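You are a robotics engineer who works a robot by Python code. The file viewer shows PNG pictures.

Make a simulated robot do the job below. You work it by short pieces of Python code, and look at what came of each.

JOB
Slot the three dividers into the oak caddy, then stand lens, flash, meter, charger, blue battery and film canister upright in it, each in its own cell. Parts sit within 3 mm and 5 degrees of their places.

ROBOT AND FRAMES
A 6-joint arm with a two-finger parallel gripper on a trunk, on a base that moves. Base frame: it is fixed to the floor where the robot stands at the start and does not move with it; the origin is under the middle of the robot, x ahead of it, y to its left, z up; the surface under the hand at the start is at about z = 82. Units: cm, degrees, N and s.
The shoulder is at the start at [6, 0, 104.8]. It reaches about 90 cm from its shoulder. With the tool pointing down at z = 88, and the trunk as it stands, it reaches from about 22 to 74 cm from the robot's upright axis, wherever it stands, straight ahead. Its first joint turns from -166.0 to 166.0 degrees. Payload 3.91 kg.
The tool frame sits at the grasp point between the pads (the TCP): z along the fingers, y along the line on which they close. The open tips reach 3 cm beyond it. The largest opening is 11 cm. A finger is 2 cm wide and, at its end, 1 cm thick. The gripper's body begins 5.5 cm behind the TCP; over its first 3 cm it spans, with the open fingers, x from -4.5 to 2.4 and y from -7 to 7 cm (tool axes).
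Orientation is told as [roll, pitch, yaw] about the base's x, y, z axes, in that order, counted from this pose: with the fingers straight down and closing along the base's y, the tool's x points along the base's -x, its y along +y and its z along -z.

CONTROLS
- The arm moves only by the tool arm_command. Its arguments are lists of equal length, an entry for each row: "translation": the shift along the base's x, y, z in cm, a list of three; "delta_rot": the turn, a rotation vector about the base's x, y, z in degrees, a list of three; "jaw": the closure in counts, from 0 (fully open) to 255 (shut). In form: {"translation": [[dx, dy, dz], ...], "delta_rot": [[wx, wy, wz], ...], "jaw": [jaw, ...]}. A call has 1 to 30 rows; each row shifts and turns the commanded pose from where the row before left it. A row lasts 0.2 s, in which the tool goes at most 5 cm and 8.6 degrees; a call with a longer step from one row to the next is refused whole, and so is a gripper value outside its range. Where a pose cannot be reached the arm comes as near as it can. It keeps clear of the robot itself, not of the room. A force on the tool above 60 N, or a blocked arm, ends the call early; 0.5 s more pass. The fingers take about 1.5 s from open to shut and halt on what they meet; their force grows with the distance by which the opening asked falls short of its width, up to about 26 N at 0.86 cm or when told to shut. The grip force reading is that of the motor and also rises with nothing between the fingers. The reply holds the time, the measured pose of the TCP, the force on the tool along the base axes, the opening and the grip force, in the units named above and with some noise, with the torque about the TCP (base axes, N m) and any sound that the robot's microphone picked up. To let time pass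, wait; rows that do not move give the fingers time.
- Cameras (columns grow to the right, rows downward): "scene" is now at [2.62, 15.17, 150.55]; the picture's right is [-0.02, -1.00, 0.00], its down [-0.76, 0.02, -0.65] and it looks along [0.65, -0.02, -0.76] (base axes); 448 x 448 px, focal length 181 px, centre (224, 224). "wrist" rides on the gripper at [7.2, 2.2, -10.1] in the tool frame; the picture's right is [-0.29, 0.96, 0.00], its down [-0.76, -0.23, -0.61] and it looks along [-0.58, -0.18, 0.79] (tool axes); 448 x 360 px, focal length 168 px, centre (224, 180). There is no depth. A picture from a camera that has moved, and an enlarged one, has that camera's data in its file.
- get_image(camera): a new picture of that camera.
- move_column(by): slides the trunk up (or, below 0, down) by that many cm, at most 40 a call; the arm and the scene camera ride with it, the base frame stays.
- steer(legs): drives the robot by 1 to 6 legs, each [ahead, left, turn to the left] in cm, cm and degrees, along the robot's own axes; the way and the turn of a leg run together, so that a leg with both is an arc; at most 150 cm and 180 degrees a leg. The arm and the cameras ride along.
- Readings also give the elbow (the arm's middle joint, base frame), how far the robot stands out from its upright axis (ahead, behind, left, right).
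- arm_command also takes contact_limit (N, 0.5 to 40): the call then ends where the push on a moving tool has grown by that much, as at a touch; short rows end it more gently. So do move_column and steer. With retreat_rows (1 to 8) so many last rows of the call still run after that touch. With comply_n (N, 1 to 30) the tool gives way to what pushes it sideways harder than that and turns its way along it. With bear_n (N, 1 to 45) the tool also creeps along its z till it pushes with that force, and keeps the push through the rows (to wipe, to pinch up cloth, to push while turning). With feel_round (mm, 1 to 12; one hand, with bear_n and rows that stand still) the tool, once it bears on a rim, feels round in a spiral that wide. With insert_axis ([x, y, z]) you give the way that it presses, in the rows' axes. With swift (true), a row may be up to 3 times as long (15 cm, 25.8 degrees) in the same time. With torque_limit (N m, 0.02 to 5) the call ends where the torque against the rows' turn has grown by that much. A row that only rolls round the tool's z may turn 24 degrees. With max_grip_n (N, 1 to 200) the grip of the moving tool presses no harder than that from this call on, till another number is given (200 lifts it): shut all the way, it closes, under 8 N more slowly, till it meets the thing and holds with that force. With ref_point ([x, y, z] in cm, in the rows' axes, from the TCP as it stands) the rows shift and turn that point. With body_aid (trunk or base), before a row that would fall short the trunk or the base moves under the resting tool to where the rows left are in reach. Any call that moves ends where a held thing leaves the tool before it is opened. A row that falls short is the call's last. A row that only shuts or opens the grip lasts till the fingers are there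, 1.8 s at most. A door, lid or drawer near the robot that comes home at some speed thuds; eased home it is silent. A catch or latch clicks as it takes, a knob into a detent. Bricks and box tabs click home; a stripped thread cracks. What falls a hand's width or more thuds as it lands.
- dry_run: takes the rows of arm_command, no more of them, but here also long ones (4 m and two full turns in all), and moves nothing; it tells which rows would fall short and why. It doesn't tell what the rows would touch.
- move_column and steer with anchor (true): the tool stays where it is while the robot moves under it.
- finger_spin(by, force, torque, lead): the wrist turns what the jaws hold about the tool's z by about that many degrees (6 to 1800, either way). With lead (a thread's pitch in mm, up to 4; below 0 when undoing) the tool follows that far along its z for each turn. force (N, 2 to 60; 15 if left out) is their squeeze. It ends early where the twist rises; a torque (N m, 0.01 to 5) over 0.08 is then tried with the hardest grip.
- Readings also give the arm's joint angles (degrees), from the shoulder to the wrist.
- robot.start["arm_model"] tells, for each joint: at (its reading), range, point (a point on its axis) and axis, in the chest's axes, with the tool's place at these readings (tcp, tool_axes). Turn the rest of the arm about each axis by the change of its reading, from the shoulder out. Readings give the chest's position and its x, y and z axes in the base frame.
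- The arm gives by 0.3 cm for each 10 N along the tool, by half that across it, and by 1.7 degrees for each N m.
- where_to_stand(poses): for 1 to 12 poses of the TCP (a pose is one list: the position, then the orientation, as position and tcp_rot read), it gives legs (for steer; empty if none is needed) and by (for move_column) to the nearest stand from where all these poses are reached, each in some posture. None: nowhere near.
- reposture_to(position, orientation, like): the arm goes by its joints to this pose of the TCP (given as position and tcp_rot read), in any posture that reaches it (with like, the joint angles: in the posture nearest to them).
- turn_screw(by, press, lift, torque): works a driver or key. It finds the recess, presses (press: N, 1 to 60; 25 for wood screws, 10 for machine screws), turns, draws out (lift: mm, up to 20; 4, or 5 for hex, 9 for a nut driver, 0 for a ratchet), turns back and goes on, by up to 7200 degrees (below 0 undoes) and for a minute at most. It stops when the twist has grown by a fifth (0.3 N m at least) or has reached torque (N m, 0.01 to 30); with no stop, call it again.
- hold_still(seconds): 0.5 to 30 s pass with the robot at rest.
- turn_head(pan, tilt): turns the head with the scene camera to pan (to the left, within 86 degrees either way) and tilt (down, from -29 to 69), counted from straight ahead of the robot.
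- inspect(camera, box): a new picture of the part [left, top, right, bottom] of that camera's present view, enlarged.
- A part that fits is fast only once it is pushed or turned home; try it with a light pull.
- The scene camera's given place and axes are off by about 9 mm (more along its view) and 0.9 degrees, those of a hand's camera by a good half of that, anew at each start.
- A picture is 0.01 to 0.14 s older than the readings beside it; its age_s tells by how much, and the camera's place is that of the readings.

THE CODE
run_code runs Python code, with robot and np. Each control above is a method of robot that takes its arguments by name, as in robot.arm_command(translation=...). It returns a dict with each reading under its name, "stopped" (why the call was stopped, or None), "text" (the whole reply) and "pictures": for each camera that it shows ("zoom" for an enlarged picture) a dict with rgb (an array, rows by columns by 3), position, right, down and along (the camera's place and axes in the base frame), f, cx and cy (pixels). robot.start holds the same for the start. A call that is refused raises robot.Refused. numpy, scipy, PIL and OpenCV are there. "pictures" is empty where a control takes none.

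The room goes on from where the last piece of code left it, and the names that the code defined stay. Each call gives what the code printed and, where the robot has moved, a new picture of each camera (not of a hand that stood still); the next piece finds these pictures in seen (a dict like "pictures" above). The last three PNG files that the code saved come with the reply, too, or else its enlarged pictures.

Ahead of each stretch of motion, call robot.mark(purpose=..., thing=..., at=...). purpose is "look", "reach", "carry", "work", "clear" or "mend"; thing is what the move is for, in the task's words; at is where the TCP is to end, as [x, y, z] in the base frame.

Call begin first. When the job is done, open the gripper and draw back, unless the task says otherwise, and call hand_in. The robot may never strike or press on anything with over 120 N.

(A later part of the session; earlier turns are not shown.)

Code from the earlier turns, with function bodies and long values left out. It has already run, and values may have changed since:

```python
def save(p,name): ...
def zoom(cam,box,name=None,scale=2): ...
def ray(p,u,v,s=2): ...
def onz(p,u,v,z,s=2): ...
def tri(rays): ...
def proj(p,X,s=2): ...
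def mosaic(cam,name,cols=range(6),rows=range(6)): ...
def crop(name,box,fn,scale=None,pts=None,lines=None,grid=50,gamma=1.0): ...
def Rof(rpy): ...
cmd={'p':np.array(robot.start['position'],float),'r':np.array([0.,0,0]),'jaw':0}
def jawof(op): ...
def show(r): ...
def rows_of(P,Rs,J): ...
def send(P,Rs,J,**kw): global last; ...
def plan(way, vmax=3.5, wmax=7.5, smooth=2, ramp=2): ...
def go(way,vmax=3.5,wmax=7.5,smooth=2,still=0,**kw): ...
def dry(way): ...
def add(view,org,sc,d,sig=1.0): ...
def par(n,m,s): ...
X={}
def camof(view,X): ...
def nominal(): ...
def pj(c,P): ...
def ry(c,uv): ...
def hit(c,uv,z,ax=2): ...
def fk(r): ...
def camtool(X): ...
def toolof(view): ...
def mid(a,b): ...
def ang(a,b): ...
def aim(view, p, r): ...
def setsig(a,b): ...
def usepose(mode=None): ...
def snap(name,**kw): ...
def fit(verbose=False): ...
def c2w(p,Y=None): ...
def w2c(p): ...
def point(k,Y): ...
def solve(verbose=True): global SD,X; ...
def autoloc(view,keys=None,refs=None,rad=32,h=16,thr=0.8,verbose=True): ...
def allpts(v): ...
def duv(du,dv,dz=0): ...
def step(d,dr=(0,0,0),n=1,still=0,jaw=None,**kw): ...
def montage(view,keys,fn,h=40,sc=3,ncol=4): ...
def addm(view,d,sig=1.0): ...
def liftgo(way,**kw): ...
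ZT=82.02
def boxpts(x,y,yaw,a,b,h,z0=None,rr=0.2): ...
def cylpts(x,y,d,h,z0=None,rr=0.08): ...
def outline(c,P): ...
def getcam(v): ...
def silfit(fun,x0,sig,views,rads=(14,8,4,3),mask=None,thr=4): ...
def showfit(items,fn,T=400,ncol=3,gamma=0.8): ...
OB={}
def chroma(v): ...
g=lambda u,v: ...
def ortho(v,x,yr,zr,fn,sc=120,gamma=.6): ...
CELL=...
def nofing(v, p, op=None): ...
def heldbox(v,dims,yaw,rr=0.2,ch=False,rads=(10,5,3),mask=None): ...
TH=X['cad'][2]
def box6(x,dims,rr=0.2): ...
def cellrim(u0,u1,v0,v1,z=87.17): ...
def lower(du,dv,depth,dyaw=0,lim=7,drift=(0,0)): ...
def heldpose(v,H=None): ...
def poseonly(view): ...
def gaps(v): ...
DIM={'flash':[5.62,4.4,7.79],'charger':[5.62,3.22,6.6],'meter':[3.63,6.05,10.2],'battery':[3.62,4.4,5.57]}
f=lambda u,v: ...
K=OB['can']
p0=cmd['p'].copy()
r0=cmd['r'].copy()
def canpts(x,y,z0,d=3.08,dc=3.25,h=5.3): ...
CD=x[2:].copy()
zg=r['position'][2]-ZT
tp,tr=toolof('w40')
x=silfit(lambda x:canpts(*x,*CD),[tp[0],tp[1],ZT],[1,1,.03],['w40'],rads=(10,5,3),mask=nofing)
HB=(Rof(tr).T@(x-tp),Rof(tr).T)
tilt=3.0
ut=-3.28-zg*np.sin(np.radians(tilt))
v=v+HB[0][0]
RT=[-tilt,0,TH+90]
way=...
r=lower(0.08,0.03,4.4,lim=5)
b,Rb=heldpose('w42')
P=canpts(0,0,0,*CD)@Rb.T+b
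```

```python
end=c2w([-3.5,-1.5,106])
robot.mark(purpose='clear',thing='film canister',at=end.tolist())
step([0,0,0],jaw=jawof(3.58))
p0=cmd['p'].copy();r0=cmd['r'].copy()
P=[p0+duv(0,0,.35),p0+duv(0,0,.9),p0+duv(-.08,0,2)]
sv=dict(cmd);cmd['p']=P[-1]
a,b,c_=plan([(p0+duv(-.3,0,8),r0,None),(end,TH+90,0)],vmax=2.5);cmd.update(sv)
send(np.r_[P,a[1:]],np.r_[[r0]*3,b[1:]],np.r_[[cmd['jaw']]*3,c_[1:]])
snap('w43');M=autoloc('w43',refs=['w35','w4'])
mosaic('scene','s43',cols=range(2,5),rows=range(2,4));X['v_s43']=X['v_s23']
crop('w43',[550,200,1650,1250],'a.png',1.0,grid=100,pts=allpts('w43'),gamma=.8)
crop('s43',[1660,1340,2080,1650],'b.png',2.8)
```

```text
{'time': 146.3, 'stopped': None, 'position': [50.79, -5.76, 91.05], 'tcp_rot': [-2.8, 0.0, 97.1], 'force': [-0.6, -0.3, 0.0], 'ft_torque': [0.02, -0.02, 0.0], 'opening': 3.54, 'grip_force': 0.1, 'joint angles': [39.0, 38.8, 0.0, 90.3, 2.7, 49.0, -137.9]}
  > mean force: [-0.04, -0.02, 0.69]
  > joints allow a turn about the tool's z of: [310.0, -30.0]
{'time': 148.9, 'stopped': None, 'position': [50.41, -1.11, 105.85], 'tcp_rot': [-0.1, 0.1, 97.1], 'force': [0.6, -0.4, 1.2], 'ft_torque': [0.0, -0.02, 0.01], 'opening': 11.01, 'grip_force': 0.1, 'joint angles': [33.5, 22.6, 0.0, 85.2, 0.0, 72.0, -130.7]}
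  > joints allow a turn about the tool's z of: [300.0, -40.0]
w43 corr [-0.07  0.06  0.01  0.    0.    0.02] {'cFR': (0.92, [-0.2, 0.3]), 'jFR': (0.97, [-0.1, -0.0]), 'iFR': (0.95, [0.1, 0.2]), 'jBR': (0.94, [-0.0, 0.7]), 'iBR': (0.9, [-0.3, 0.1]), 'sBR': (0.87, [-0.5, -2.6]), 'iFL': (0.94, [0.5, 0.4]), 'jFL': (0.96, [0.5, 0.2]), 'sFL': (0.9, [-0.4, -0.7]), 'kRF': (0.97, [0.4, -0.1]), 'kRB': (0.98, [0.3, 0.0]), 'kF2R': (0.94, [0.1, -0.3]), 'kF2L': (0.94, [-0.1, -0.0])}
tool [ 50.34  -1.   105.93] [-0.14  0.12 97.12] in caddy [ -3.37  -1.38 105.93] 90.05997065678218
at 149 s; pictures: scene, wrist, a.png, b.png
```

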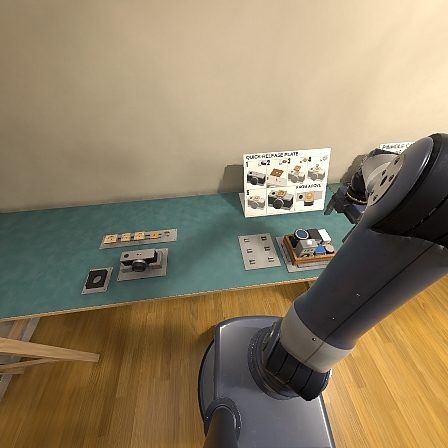

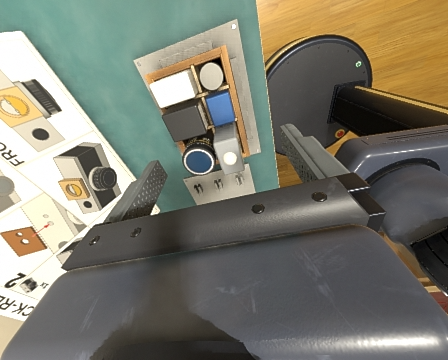

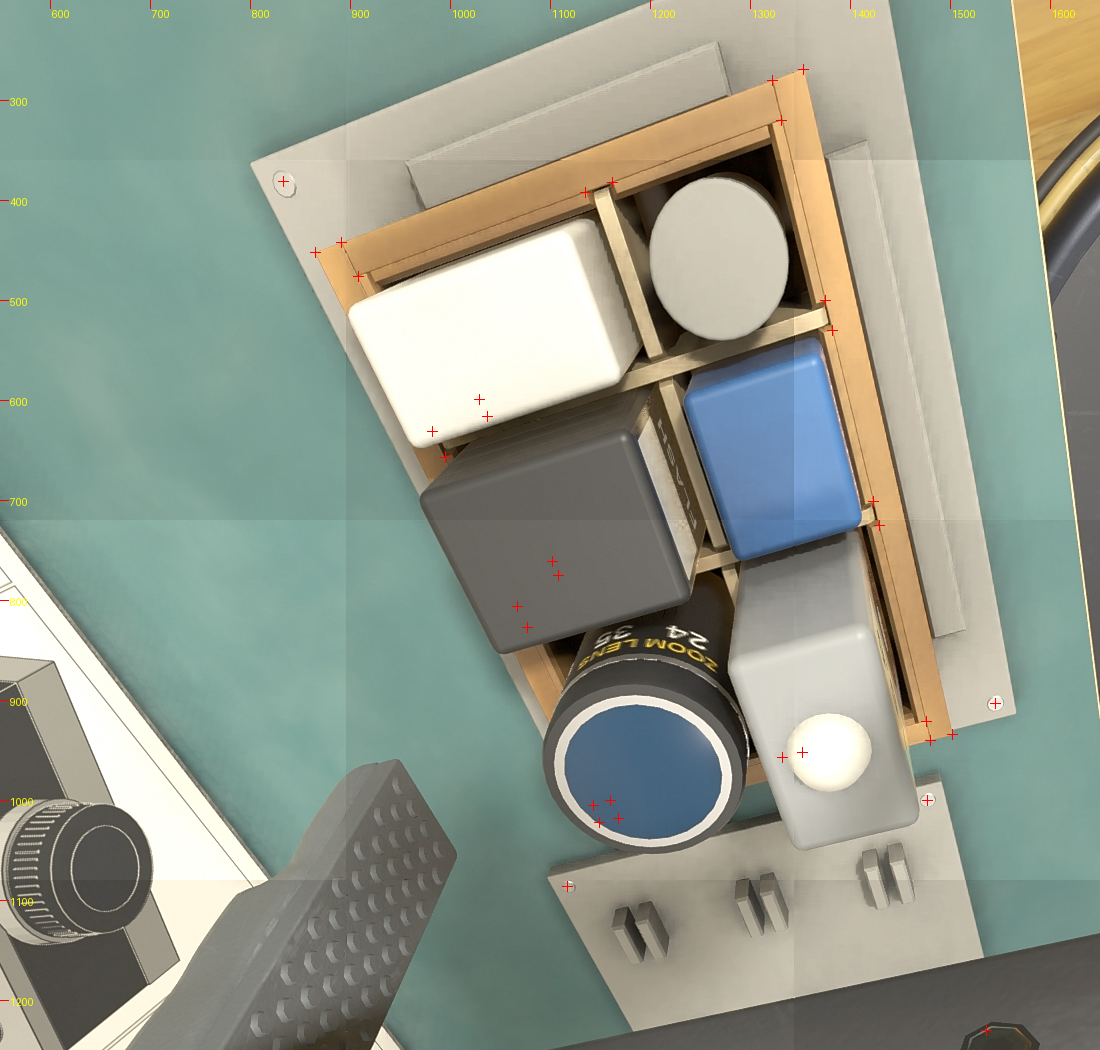

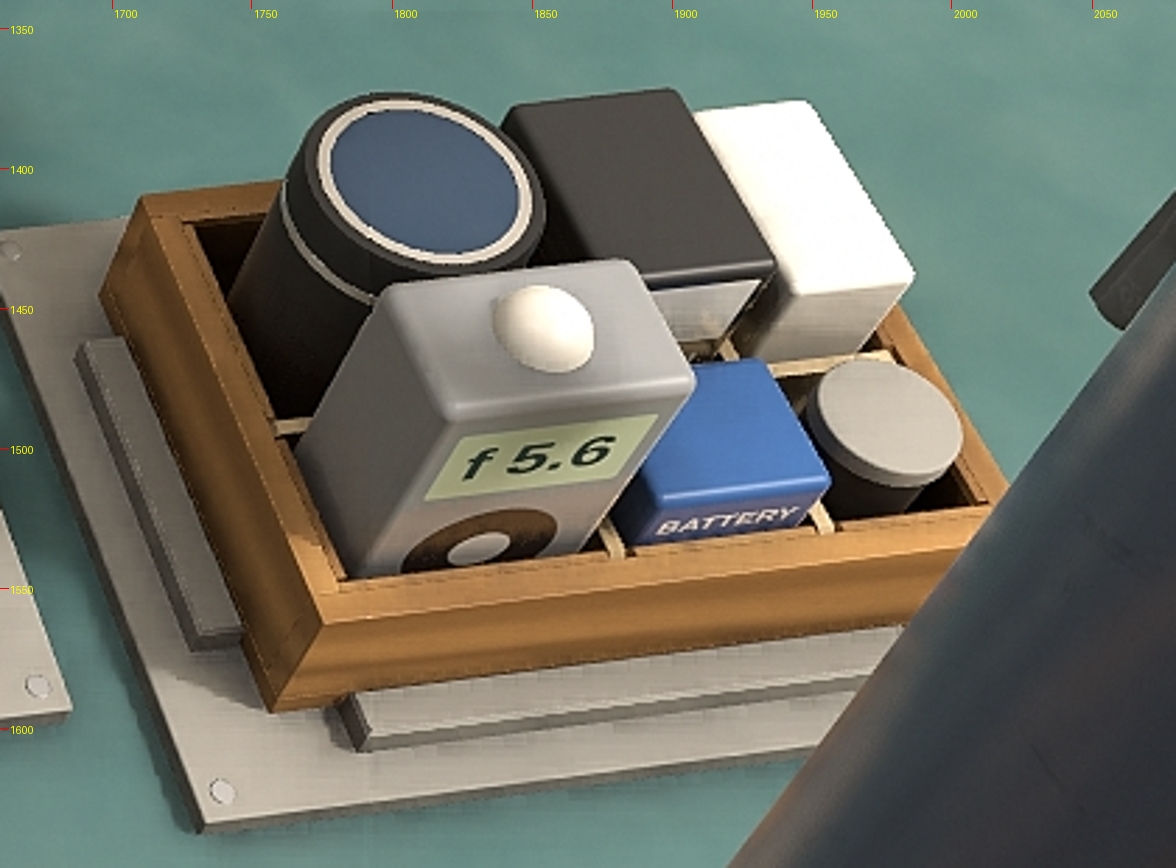

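```python
cw,cs=camof('w43',X),camof('s43',X);fw=lambda u,v:(550+u,200+v);fs=lambda u,v:(1660+u/2.8,1340+v/2.8)
for n,a,b in [('can top',(719,259),(890,417)),('lens top',(643,771),(425,181)),('meter dome',(829,752),(544,329)),('bat FR',(814,360),(826,481)),('bat FL',(858,516),(661,493)),('bat BR',(689,399),(760,363)),('flash FR',(628,435),(771,264)),('flash BR',(424,497),(669,92)),('charger BR',(353,315),(803,104)),('long div R',(601,193),(886,357)),('short div R front',(818,318),(824,530)),('short div L front',(868,514),(617,555))]:
    P,e=tri([ry(cw,fw(*a)),ry(cs,fs(*b))]);print(n,w2c(P),round(e[0],2))
x=silfit(lambda x:box6([x[0],x[1],x[5],x[3],x[4],x[2]],DIM['battery']),[-3.33,-1.4,0,0,0,83.5],[.3,.3,2,2,2,.1],[chroma('w38'),chroma('w43'),chroma('s43')],rads=(4,3,2),mask=lambda v,p:(nofing(v,p) and p[1]>700) if v[:3]=='w38' else (p[1]>590 if v[0]=='w' else p[0]>1910 and p[1]<1526))
Pb=box6([x[0],x[1],x[5],x[3],x[4],x[2]],DIM['battery'])
showfit([('w38',Pb),('w43',Pb),('s43',Pb)],'b.png')
LL=[]
for n in DIM: LL+=outline(cw,box6([*CELL[n],83.5+DIM[n][2]-.4,0,0,0],[*DIM[n][:2],.4]))
for n,d,h in[('lens',5.65,8.87),('can',3.22,5.25)]: q=c2w([*CELL[n],0]);LL+=outline(cw,cylpts(q[0],q[1],d,.2,83.5+h-.2))
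crop('w43',[830,240,1530,1090],'a.png',1.3,grid=0,lines=LL,gamma=.8)
```

```text
can top [-3.39 -6.07 88.58] 0.01
lens top [ 2.26  4.55 92.43] 0.02
meter dome [-3.08  4.53 93.96] 0.01
bat FR [-5.01 -3.43 88.9 ] 0.04
bat FL [-5.    0.59 89.01] 0.1
bat BR [-1.71 -3.45 88.94] 0.01
flash FR [-0.36 -3.49 91.13] 0.03
flash BR [ 5.05 -3.54 91.02] 0.04
charger BR [ 4.98 -7.51 89.99] 0.0
long div R [-0.92 -8.02 87.06] 0.03
short div R front [-5.32 -4.03 87.07] 0.06
short div L front [-5.34  1.18 87.07] 0.03
[-3.36, -1.4, -0.15, -0.86, 0.26, 83.49] n [45, 30, 12] med 0.38
at 149 s; pictures: b.png, a.png
```

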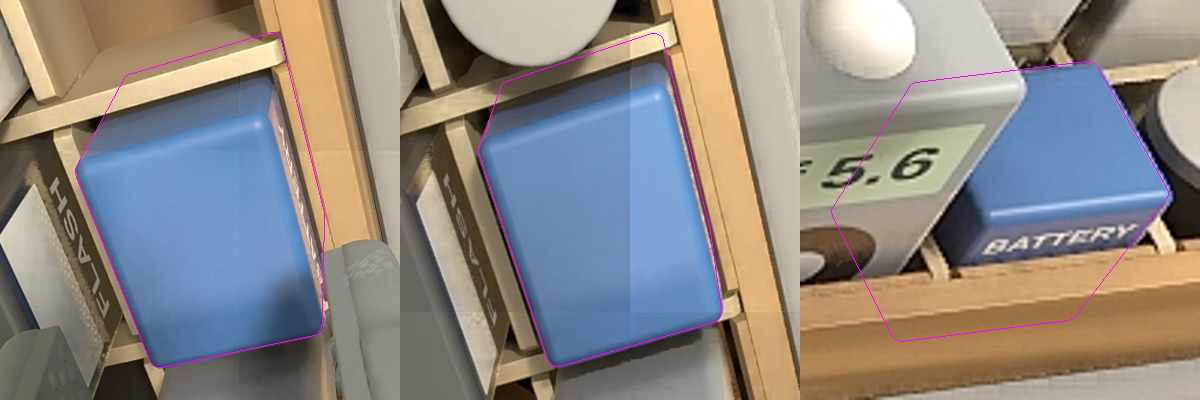

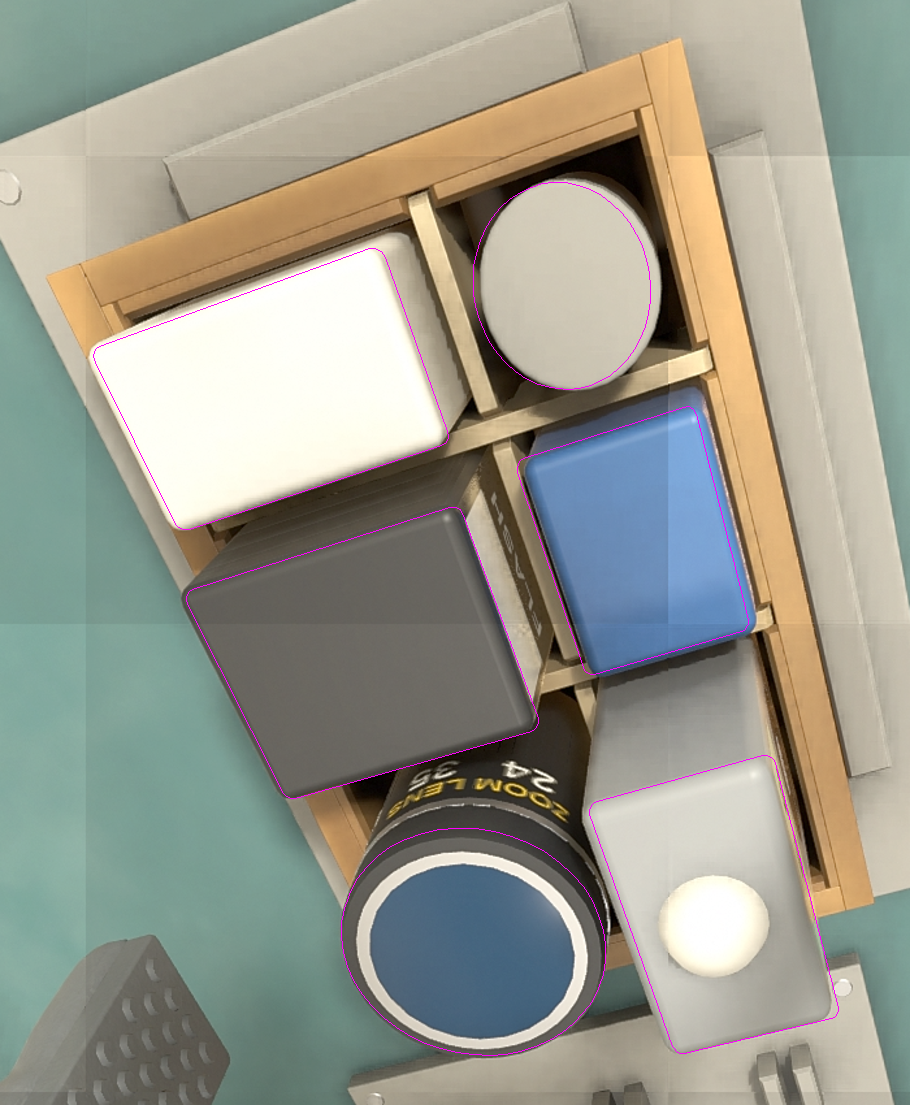

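Request:
hand_in()

```text
Handed in.
```

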